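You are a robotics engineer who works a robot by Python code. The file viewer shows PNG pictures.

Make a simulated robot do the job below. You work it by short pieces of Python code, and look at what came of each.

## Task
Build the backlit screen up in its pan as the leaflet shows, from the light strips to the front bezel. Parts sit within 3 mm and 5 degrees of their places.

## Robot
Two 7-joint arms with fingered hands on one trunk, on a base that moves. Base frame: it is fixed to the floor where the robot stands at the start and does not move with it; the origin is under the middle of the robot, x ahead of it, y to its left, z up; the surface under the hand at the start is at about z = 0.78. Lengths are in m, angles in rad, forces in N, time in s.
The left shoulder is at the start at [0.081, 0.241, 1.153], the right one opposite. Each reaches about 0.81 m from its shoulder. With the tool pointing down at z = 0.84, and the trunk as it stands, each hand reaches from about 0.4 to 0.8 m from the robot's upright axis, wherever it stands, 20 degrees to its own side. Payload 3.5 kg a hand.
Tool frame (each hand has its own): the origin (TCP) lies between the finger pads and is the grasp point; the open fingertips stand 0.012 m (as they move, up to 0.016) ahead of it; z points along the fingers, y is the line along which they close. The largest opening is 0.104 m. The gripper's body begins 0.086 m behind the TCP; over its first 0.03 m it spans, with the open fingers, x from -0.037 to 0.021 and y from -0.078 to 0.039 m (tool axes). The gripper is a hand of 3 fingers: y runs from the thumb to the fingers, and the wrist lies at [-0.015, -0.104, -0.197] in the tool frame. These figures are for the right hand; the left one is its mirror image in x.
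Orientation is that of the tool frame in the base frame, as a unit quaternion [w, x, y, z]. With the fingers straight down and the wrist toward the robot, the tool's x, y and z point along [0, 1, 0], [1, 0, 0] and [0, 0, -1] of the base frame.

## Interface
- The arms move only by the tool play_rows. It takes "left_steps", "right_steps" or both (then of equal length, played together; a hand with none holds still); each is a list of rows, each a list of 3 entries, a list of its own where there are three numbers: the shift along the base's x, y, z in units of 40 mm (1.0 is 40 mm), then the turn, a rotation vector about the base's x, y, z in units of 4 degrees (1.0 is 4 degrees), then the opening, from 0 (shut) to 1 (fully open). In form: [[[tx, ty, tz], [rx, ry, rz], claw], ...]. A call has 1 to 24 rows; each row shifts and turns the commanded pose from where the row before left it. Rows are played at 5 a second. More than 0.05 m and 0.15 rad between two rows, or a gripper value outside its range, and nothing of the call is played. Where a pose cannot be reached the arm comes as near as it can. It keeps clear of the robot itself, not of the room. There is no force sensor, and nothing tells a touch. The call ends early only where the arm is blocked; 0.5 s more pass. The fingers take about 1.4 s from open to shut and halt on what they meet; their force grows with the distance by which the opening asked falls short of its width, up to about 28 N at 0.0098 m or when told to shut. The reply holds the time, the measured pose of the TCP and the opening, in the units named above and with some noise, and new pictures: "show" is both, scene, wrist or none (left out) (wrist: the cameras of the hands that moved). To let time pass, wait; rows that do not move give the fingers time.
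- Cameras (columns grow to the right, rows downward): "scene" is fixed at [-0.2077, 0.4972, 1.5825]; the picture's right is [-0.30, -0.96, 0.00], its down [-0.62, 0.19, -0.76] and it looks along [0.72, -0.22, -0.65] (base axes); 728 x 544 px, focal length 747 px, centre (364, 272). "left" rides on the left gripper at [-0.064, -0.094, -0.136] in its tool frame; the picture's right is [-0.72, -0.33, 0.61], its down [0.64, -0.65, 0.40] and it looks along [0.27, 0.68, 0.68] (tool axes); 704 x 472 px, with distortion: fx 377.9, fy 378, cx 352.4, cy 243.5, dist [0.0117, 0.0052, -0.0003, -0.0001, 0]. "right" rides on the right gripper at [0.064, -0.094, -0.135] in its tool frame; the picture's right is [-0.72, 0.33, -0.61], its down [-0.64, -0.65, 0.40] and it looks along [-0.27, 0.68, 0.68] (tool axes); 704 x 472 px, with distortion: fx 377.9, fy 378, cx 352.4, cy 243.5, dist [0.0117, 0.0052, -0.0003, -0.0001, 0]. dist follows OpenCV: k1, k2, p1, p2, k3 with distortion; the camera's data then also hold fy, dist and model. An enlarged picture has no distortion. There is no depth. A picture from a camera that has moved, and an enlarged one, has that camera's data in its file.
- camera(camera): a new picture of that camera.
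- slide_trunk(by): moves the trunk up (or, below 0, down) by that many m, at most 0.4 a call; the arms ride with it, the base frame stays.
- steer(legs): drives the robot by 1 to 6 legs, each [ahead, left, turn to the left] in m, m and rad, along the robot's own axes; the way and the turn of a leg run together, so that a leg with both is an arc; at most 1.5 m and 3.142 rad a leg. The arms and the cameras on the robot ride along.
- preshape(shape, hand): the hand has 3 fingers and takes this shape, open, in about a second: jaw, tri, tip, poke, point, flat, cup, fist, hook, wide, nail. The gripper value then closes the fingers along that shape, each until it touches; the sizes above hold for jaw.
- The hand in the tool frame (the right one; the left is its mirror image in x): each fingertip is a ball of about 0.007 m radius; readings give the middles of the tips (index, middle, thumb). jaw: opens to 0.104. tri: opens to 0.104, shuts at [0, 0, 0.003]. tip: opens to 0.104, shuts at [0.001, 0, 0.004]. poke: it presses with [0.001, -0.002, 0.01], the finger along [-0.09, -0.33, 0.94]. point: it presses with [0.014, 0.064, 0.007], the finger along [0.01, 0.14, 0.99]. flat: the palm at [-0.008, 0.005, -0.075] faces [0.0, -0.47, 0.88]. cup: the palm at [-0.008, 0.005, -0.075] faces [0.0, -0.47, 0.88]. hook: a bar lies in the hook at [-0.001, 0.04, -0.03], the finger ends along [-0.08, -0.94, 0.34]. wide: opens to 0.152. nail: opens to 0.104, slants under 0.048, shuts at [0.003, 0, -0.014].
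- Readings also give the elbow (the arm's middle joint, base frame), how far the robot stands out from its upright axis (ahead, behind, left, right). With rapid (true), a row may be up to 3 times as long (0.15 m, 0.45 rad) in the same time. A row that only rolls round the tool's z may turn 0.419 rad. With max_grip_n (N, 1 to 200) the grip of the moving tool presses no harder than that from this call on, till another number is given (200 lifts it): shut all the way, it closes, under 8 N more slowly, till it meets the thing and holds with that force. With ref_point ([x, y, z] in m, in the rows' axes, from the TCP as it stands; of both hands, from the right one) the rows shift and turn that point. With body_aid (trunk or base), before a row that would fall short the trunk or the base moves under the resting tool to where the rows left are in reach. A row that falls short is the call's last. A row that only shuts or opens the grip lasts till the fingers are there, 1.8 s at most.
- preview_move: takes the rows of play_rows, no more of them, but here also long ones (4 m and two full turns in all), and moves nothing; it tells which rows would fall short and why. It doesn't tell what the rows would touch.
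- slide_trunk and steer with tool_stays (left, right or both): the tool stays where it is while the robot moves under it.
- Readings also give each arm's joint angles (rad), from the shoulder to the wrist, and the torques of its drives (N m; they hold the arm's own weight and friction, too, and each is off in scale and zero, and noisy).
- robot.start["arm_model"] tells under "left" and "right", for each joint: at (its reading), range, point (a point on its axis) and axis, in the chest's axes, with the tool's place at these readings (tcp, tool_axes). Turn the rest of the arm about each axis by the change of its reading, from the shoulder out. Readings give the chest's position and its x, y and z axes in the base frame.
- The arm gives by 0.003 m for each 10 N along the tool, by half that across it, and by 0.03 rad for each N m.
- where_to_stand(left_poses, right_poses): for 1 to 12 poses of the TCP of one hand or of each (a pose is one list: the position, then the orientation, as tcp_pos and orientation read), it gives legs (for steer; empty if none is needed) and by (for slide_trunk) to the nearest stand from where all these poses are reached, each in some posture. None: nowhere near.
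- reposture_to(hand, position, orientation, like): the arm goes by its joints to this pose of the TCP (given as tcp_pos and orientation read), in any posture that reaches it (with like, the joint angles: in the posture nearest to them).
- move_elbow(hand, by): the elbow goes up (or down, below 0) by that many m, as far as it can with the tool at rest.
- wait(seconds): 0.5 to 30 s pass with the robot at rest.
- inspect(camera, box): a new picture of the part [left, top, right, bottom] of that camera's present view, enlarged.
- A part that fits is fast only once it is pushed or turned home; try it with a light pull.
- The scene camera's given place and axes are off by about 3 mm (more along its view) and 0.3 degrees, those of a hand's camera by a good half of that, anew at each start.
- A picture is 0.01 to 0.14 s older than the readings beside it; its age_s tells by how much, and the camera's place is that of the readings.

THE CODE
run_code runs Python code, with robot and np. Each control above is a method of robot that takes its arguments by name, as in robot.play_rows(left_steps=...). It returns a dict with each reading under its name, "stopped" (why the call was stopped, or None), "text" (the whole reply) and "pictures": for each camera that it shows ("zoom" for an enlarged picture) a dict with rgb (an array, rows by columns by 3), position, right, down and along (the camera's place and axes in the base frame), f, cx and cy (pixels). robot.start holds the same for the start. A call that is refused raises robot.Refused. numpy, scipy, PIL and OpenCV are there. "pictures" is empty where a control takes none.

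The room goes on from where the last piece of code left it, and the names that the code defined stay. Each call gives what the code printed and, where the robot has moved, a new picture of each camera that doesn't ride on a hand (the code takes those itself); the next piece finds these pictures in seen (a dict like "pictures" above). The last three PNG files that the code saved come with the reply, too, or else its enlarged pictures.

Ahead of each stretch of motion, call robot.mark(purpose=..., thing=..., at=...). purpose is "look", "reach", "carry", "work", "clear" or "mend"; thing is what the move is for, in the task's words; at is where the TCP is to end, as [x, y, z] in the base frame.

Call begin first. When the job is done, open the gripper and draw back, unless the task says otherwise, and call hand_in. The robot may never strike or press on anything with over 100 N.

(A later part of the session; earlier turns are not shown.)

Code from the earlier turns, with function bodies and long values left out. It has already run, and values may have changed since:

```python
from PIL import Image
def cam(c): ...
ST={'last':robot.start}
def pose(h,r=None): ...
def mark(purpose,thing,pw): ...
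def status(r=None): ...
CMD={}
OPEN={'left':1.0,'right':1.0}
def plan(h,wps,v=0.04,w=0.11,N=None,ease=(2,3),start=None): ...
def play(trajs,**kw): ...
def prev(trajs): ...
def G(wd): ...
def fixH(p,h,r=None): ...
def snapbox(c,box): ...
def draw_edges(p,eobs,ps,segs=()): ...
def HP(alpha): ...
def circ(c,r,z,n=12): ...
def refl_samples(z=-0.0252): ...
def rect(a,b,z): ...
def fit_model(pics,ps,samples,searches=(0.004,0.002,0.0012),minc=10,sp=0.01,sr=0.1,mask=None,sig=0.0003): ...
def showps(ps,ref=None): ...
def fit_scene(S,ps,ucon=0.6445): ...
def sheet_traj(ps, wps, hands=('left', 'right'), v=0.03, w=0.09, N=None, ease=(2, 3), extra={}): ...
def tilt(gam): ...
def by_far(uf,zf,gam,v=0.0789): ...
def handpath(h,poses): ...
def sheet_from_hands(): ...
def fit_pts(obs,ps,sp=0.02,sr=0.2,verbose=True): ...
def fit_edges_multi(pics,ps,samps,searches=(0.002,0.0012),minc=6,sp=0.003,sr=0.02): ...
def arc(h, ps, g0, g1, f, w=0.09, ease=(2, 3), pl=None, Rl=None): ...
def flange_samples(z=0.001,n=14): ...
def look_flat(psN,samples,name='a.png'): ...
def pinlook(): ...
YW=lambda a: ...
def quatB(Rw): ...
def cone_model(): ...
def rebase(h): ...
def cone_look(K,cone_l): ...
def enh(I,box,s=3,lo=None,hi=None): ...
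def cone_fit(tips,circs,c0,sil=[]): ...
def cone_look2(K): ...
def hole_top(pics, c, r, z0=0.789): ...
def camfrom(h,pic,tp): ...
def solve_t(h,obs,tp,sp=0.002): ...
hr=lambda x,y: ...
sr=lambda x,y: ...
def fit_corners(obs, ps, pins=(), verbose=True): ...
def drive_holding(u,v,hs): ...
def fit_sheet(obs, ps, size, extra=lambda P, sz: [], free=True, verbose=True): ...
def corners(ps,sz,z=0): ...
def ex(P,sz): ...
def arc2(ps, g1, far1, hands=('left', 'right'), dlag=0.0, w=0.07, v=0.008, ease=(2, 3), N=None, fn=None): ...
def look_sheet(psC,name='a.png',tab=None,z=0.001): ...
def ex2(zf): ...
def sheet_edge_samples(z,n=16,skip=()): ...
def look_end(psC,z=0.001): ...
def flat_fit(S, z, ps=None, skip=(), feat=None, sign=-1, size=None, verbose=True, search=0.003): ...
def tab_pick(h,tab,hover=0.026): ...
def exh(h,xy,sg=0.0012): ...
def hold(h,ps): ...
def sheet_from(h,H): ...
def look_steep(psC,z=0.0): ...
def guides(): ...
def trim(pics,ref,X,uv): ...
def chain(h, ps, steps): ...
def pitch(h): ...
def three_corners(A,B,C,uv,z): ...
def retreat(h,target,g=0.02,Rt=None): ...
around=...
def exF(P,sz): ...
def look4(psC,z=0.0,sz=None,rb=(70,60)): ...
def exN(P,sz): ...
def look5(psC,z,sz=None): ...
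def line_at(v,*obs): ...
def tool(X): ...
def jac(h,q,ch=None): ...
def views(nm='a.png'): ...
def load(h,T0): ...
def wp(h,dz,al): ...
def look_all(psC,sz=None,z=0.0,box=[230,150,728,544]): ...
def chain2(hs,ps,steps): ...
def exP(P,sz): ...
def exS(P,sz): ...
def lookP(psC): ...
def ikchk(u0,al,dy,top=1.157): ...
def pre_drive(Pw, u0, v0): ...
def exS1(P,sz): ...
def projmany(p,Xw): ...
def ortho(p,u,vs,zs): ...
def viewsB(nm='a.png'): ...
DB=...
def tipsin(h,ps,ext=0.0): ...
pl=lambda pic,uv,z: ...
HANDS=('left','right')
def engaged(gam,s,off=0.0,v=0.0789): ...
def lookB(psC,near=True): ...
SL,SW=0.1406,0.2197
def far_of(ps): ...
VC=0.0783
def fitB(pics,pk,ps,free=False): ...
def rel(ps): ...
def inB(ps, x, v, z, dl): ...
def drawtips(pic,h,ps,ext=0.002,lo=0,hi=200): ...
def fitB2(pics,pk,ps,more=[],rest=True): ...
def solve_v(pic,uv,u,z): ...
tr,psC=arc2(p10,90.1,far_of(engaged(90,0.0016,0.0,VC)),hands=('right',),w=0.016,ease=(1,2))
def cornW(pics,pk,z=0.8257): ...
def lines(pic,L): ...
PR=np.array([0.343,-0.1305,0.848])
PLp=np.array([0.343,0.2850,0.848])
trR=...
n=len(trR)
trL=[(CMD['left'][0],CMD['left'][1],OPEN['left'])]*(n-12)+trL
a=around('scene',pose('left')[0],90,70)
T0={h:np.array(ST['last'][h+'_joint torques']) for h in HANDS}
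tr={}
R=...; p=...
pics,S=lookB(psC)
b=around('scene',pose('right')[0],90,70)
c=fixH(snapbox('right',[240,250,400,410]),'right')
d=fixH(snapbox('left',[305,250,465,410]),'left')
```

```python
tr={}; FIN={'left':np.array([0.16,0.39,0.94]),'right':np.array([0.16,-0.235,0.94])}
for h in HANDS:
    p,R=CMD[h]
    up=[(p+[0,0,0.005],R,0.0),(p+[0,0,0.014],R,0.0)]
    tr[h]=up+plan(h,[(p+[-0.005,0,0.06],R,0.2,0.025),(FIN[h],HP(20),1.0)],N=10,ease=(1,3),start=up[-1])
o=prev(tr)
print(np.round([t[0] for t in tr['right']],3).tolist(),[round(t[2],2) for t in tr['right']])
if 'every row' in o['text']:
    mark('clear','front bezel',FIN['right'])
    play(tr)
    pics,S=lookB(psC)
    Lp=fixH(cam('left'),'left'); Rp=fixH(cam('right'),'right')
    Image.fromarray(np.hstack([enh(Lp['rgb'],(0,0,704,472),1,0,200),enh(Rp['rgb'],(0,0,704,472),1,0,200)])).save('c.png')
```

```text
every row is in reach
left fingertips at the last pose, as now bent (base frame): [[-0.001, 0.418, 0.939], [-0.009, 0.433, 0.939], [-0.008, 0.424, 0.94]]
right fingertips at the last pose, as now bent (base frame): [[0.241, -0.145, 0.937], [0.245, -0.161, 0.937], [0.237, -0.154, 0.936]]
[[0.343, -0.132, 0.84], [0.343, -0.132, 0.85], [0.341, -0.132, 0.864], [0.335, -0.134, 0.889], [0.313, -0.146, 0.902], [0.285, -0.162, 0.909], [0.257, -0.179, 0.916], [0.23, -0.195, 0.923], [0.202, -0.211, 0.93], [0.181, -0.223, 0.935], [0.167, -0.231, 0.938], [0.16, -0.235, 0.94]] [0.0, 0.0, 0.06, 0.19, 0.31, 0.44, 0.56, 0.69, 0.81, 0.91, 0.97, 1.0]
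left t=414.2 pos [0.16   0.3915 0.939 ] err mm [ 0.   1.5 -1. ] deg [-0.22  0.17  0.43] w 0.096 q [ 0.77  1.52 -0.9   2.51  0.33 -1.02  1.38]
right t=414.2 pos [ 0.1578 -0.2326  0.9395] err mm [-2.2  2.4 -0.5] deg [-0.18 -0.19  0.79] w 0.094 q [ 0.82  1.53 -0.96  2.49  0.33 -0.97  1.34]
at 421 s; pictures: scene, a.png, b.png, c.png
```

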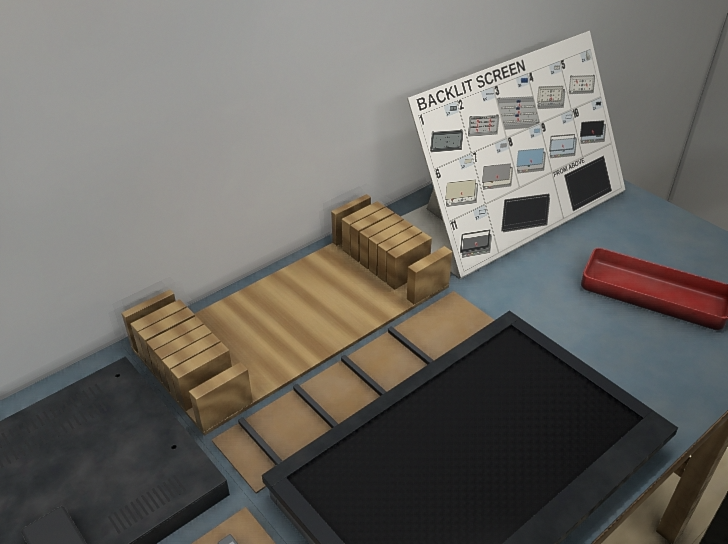

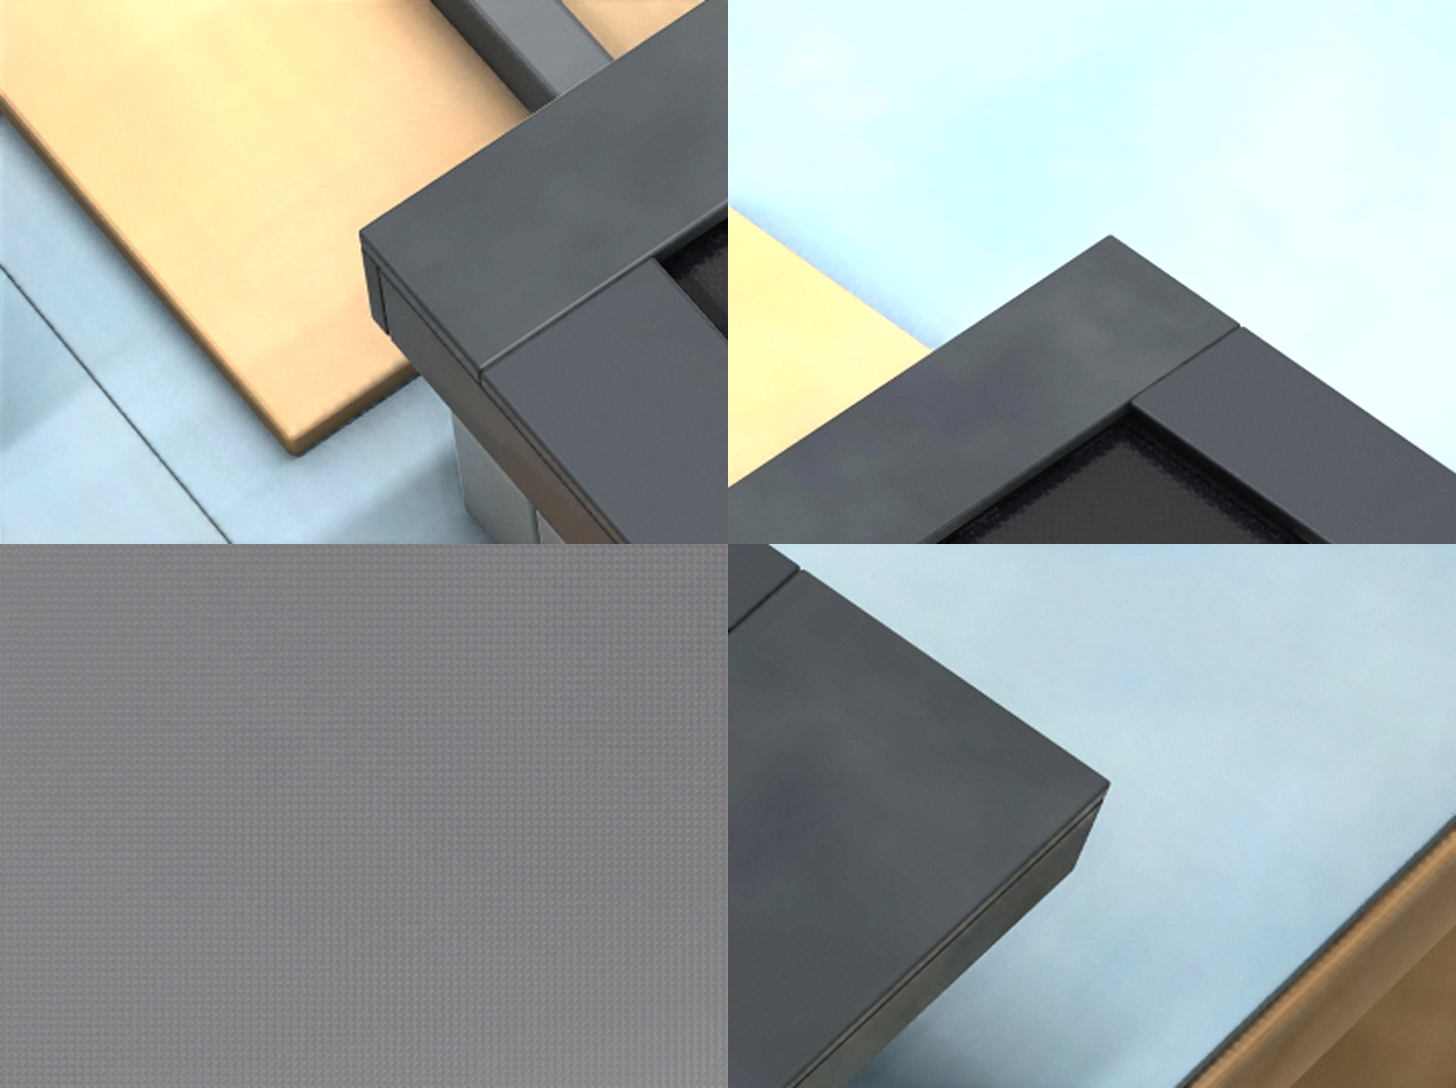

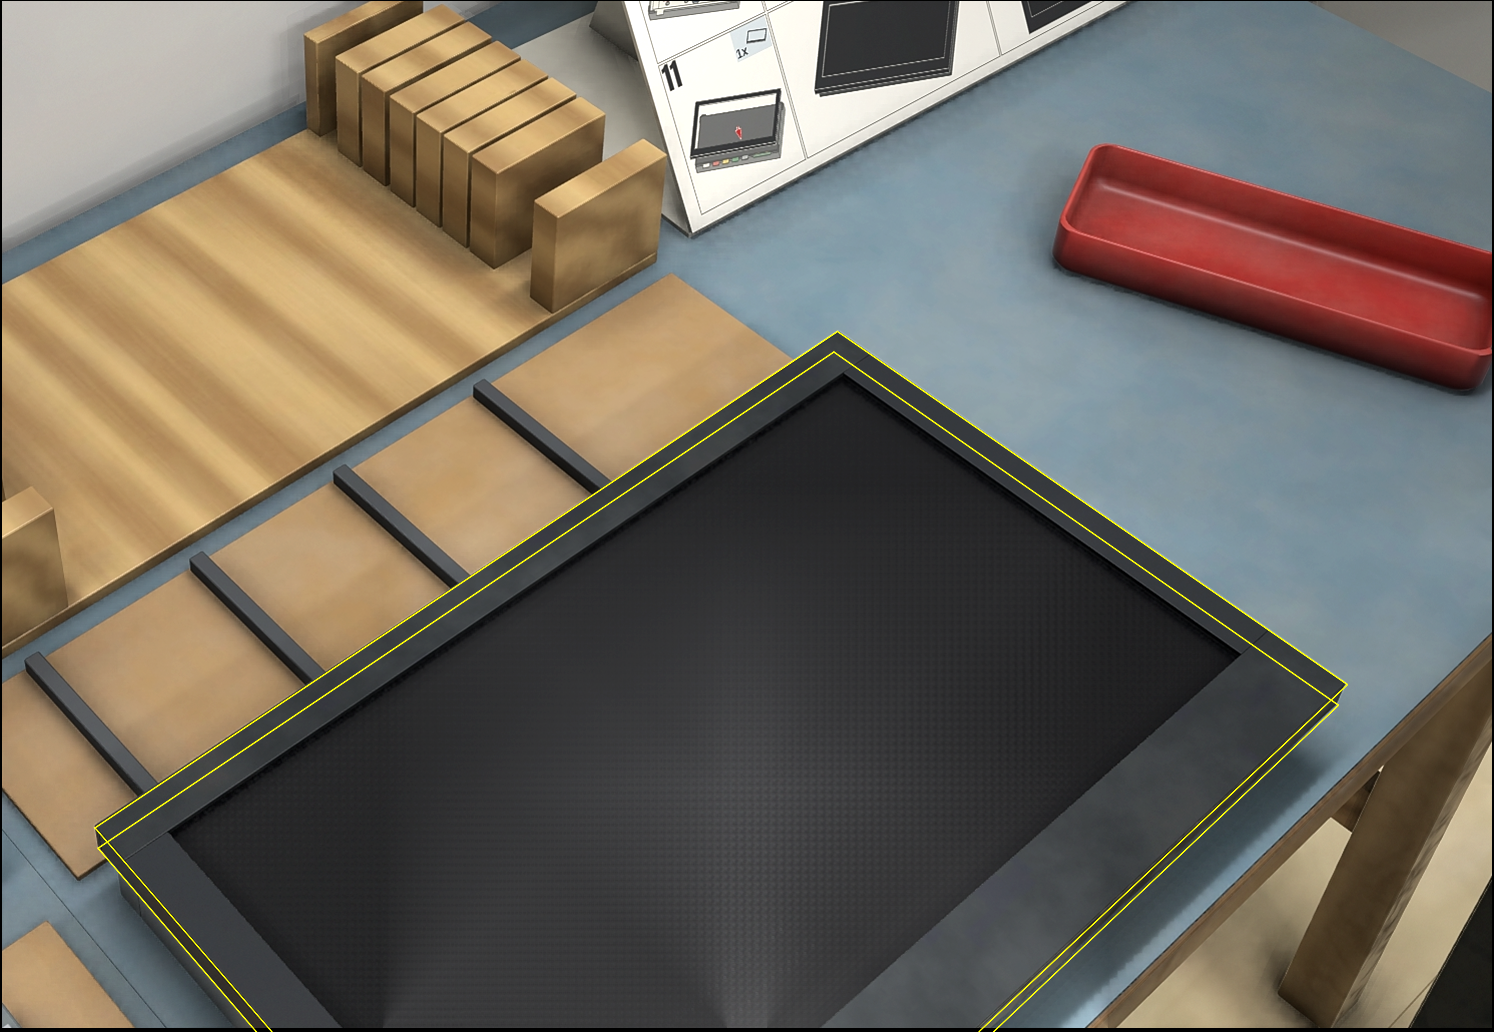

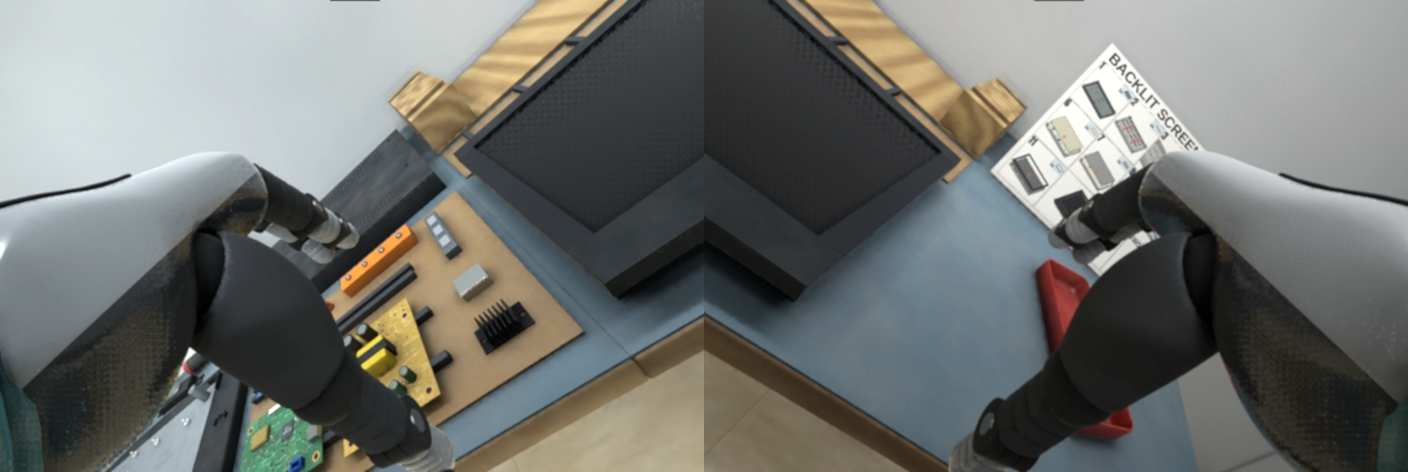

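```python
pk={0:[(0,(359,231))],1:[(0,(1110,235))],3:[(0,(1111,783))]}
cornW(pics,pk,0.8257)
ZL=fixH(snapbox('left',[540,215,680,325]),'left'); ZR=fixH(snapbox('right',[25,215,165,325]),'right')
pe=engaged(90,0.0016,0,VC); segs=rect(SL,SW,0)+rect(SL,SW,-DB)
Image.fromarray(np.vstack([np.hstack([enh(X['rgb'],(0,0,704,474),1,0,120) for X in (ZL,ZR)]),np.hstack([enh(draw_edges(X,[],pe,segs),(0,0,704,474),1,0,120) for X in (ZL,ZR)])])).save('a.png')
s0=robot.start['pictures']['scene']['rgb']; s1=cam('scene')['rgb']
Image.fromarray(np.hstack([s0,s1])).save('b.png')
status()
```

```text
0 [0.476  0.2974 0.8257]
1 [ 0.4747 -0.1418  0.8257]
3 [ 0.1946 -0.1409  0.8257]
t 414.2 base [-0.2996  0.0809 -0.0115] chest [-0.2505, -0.0171, 1.16]
left [0.16   0.3915 0.939 ] rot vs DOWN deg [ -0.14 -19.83   0.46] w 0.096 q [0.771, 1.525, -0.902, 2.513, 0.328, -1.023, 1.377]
right [ 0.1578 -0.2326  0.9395] rot vs DOWN deg [ -0.05 -20.19   0.81] w 0.094 q [0.824, 1.529, -0.956, 2.494, 0.333, -0.974, 1.342]
at 425 s; pictures: a.png, b.png
```

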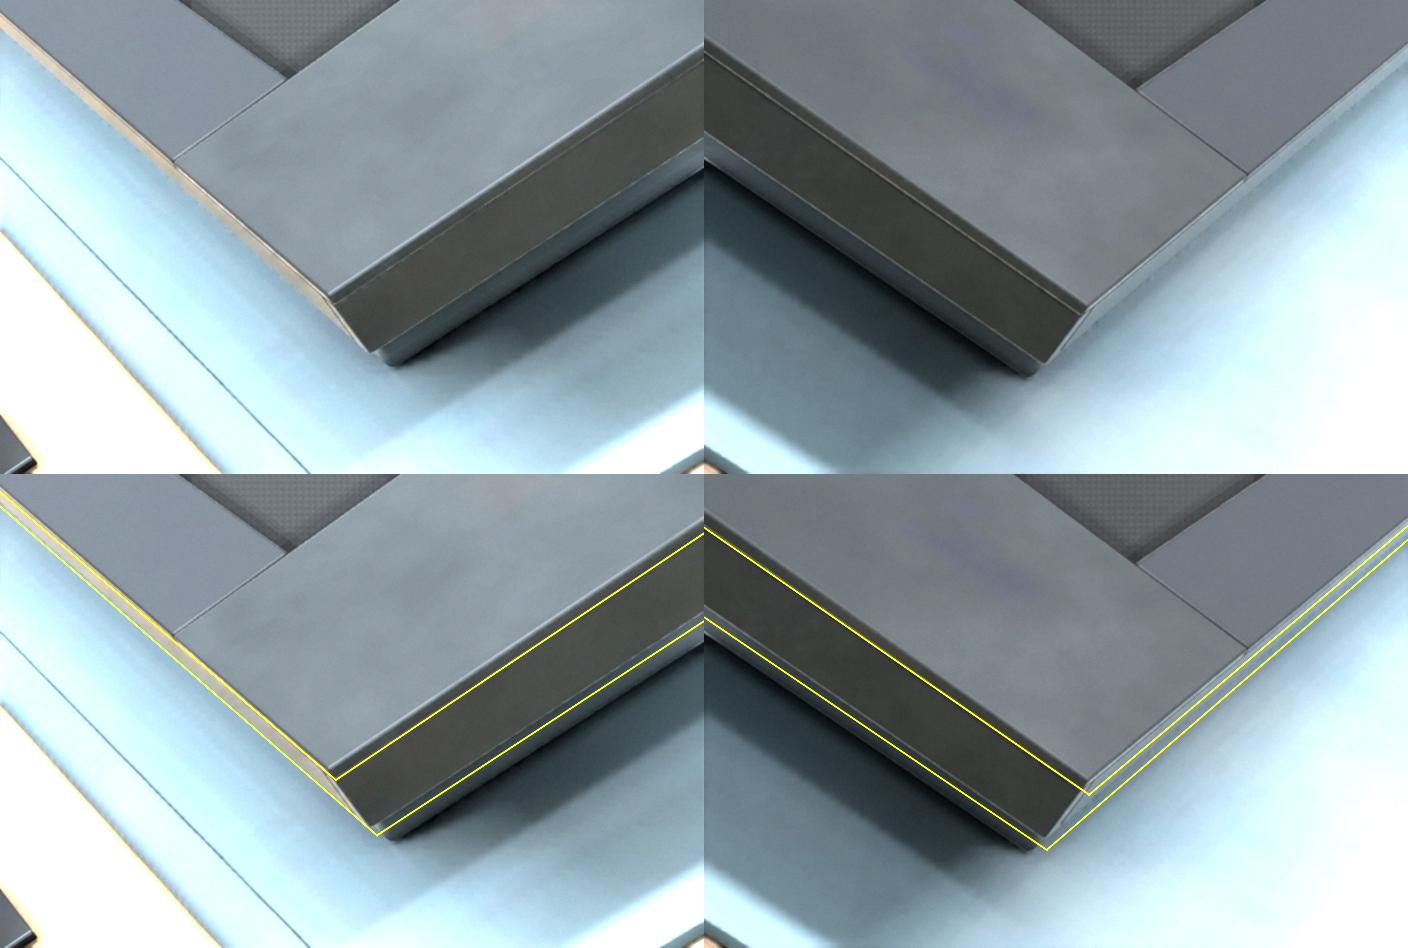

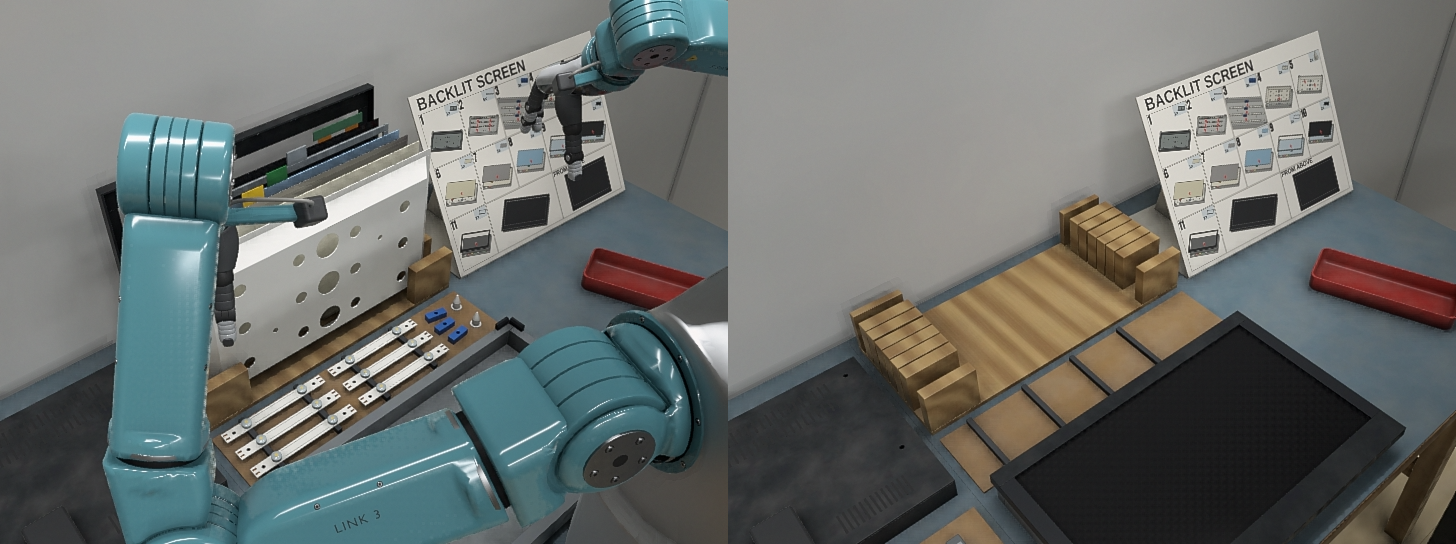

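Request:
hand_in()

```text
Handed in.
```

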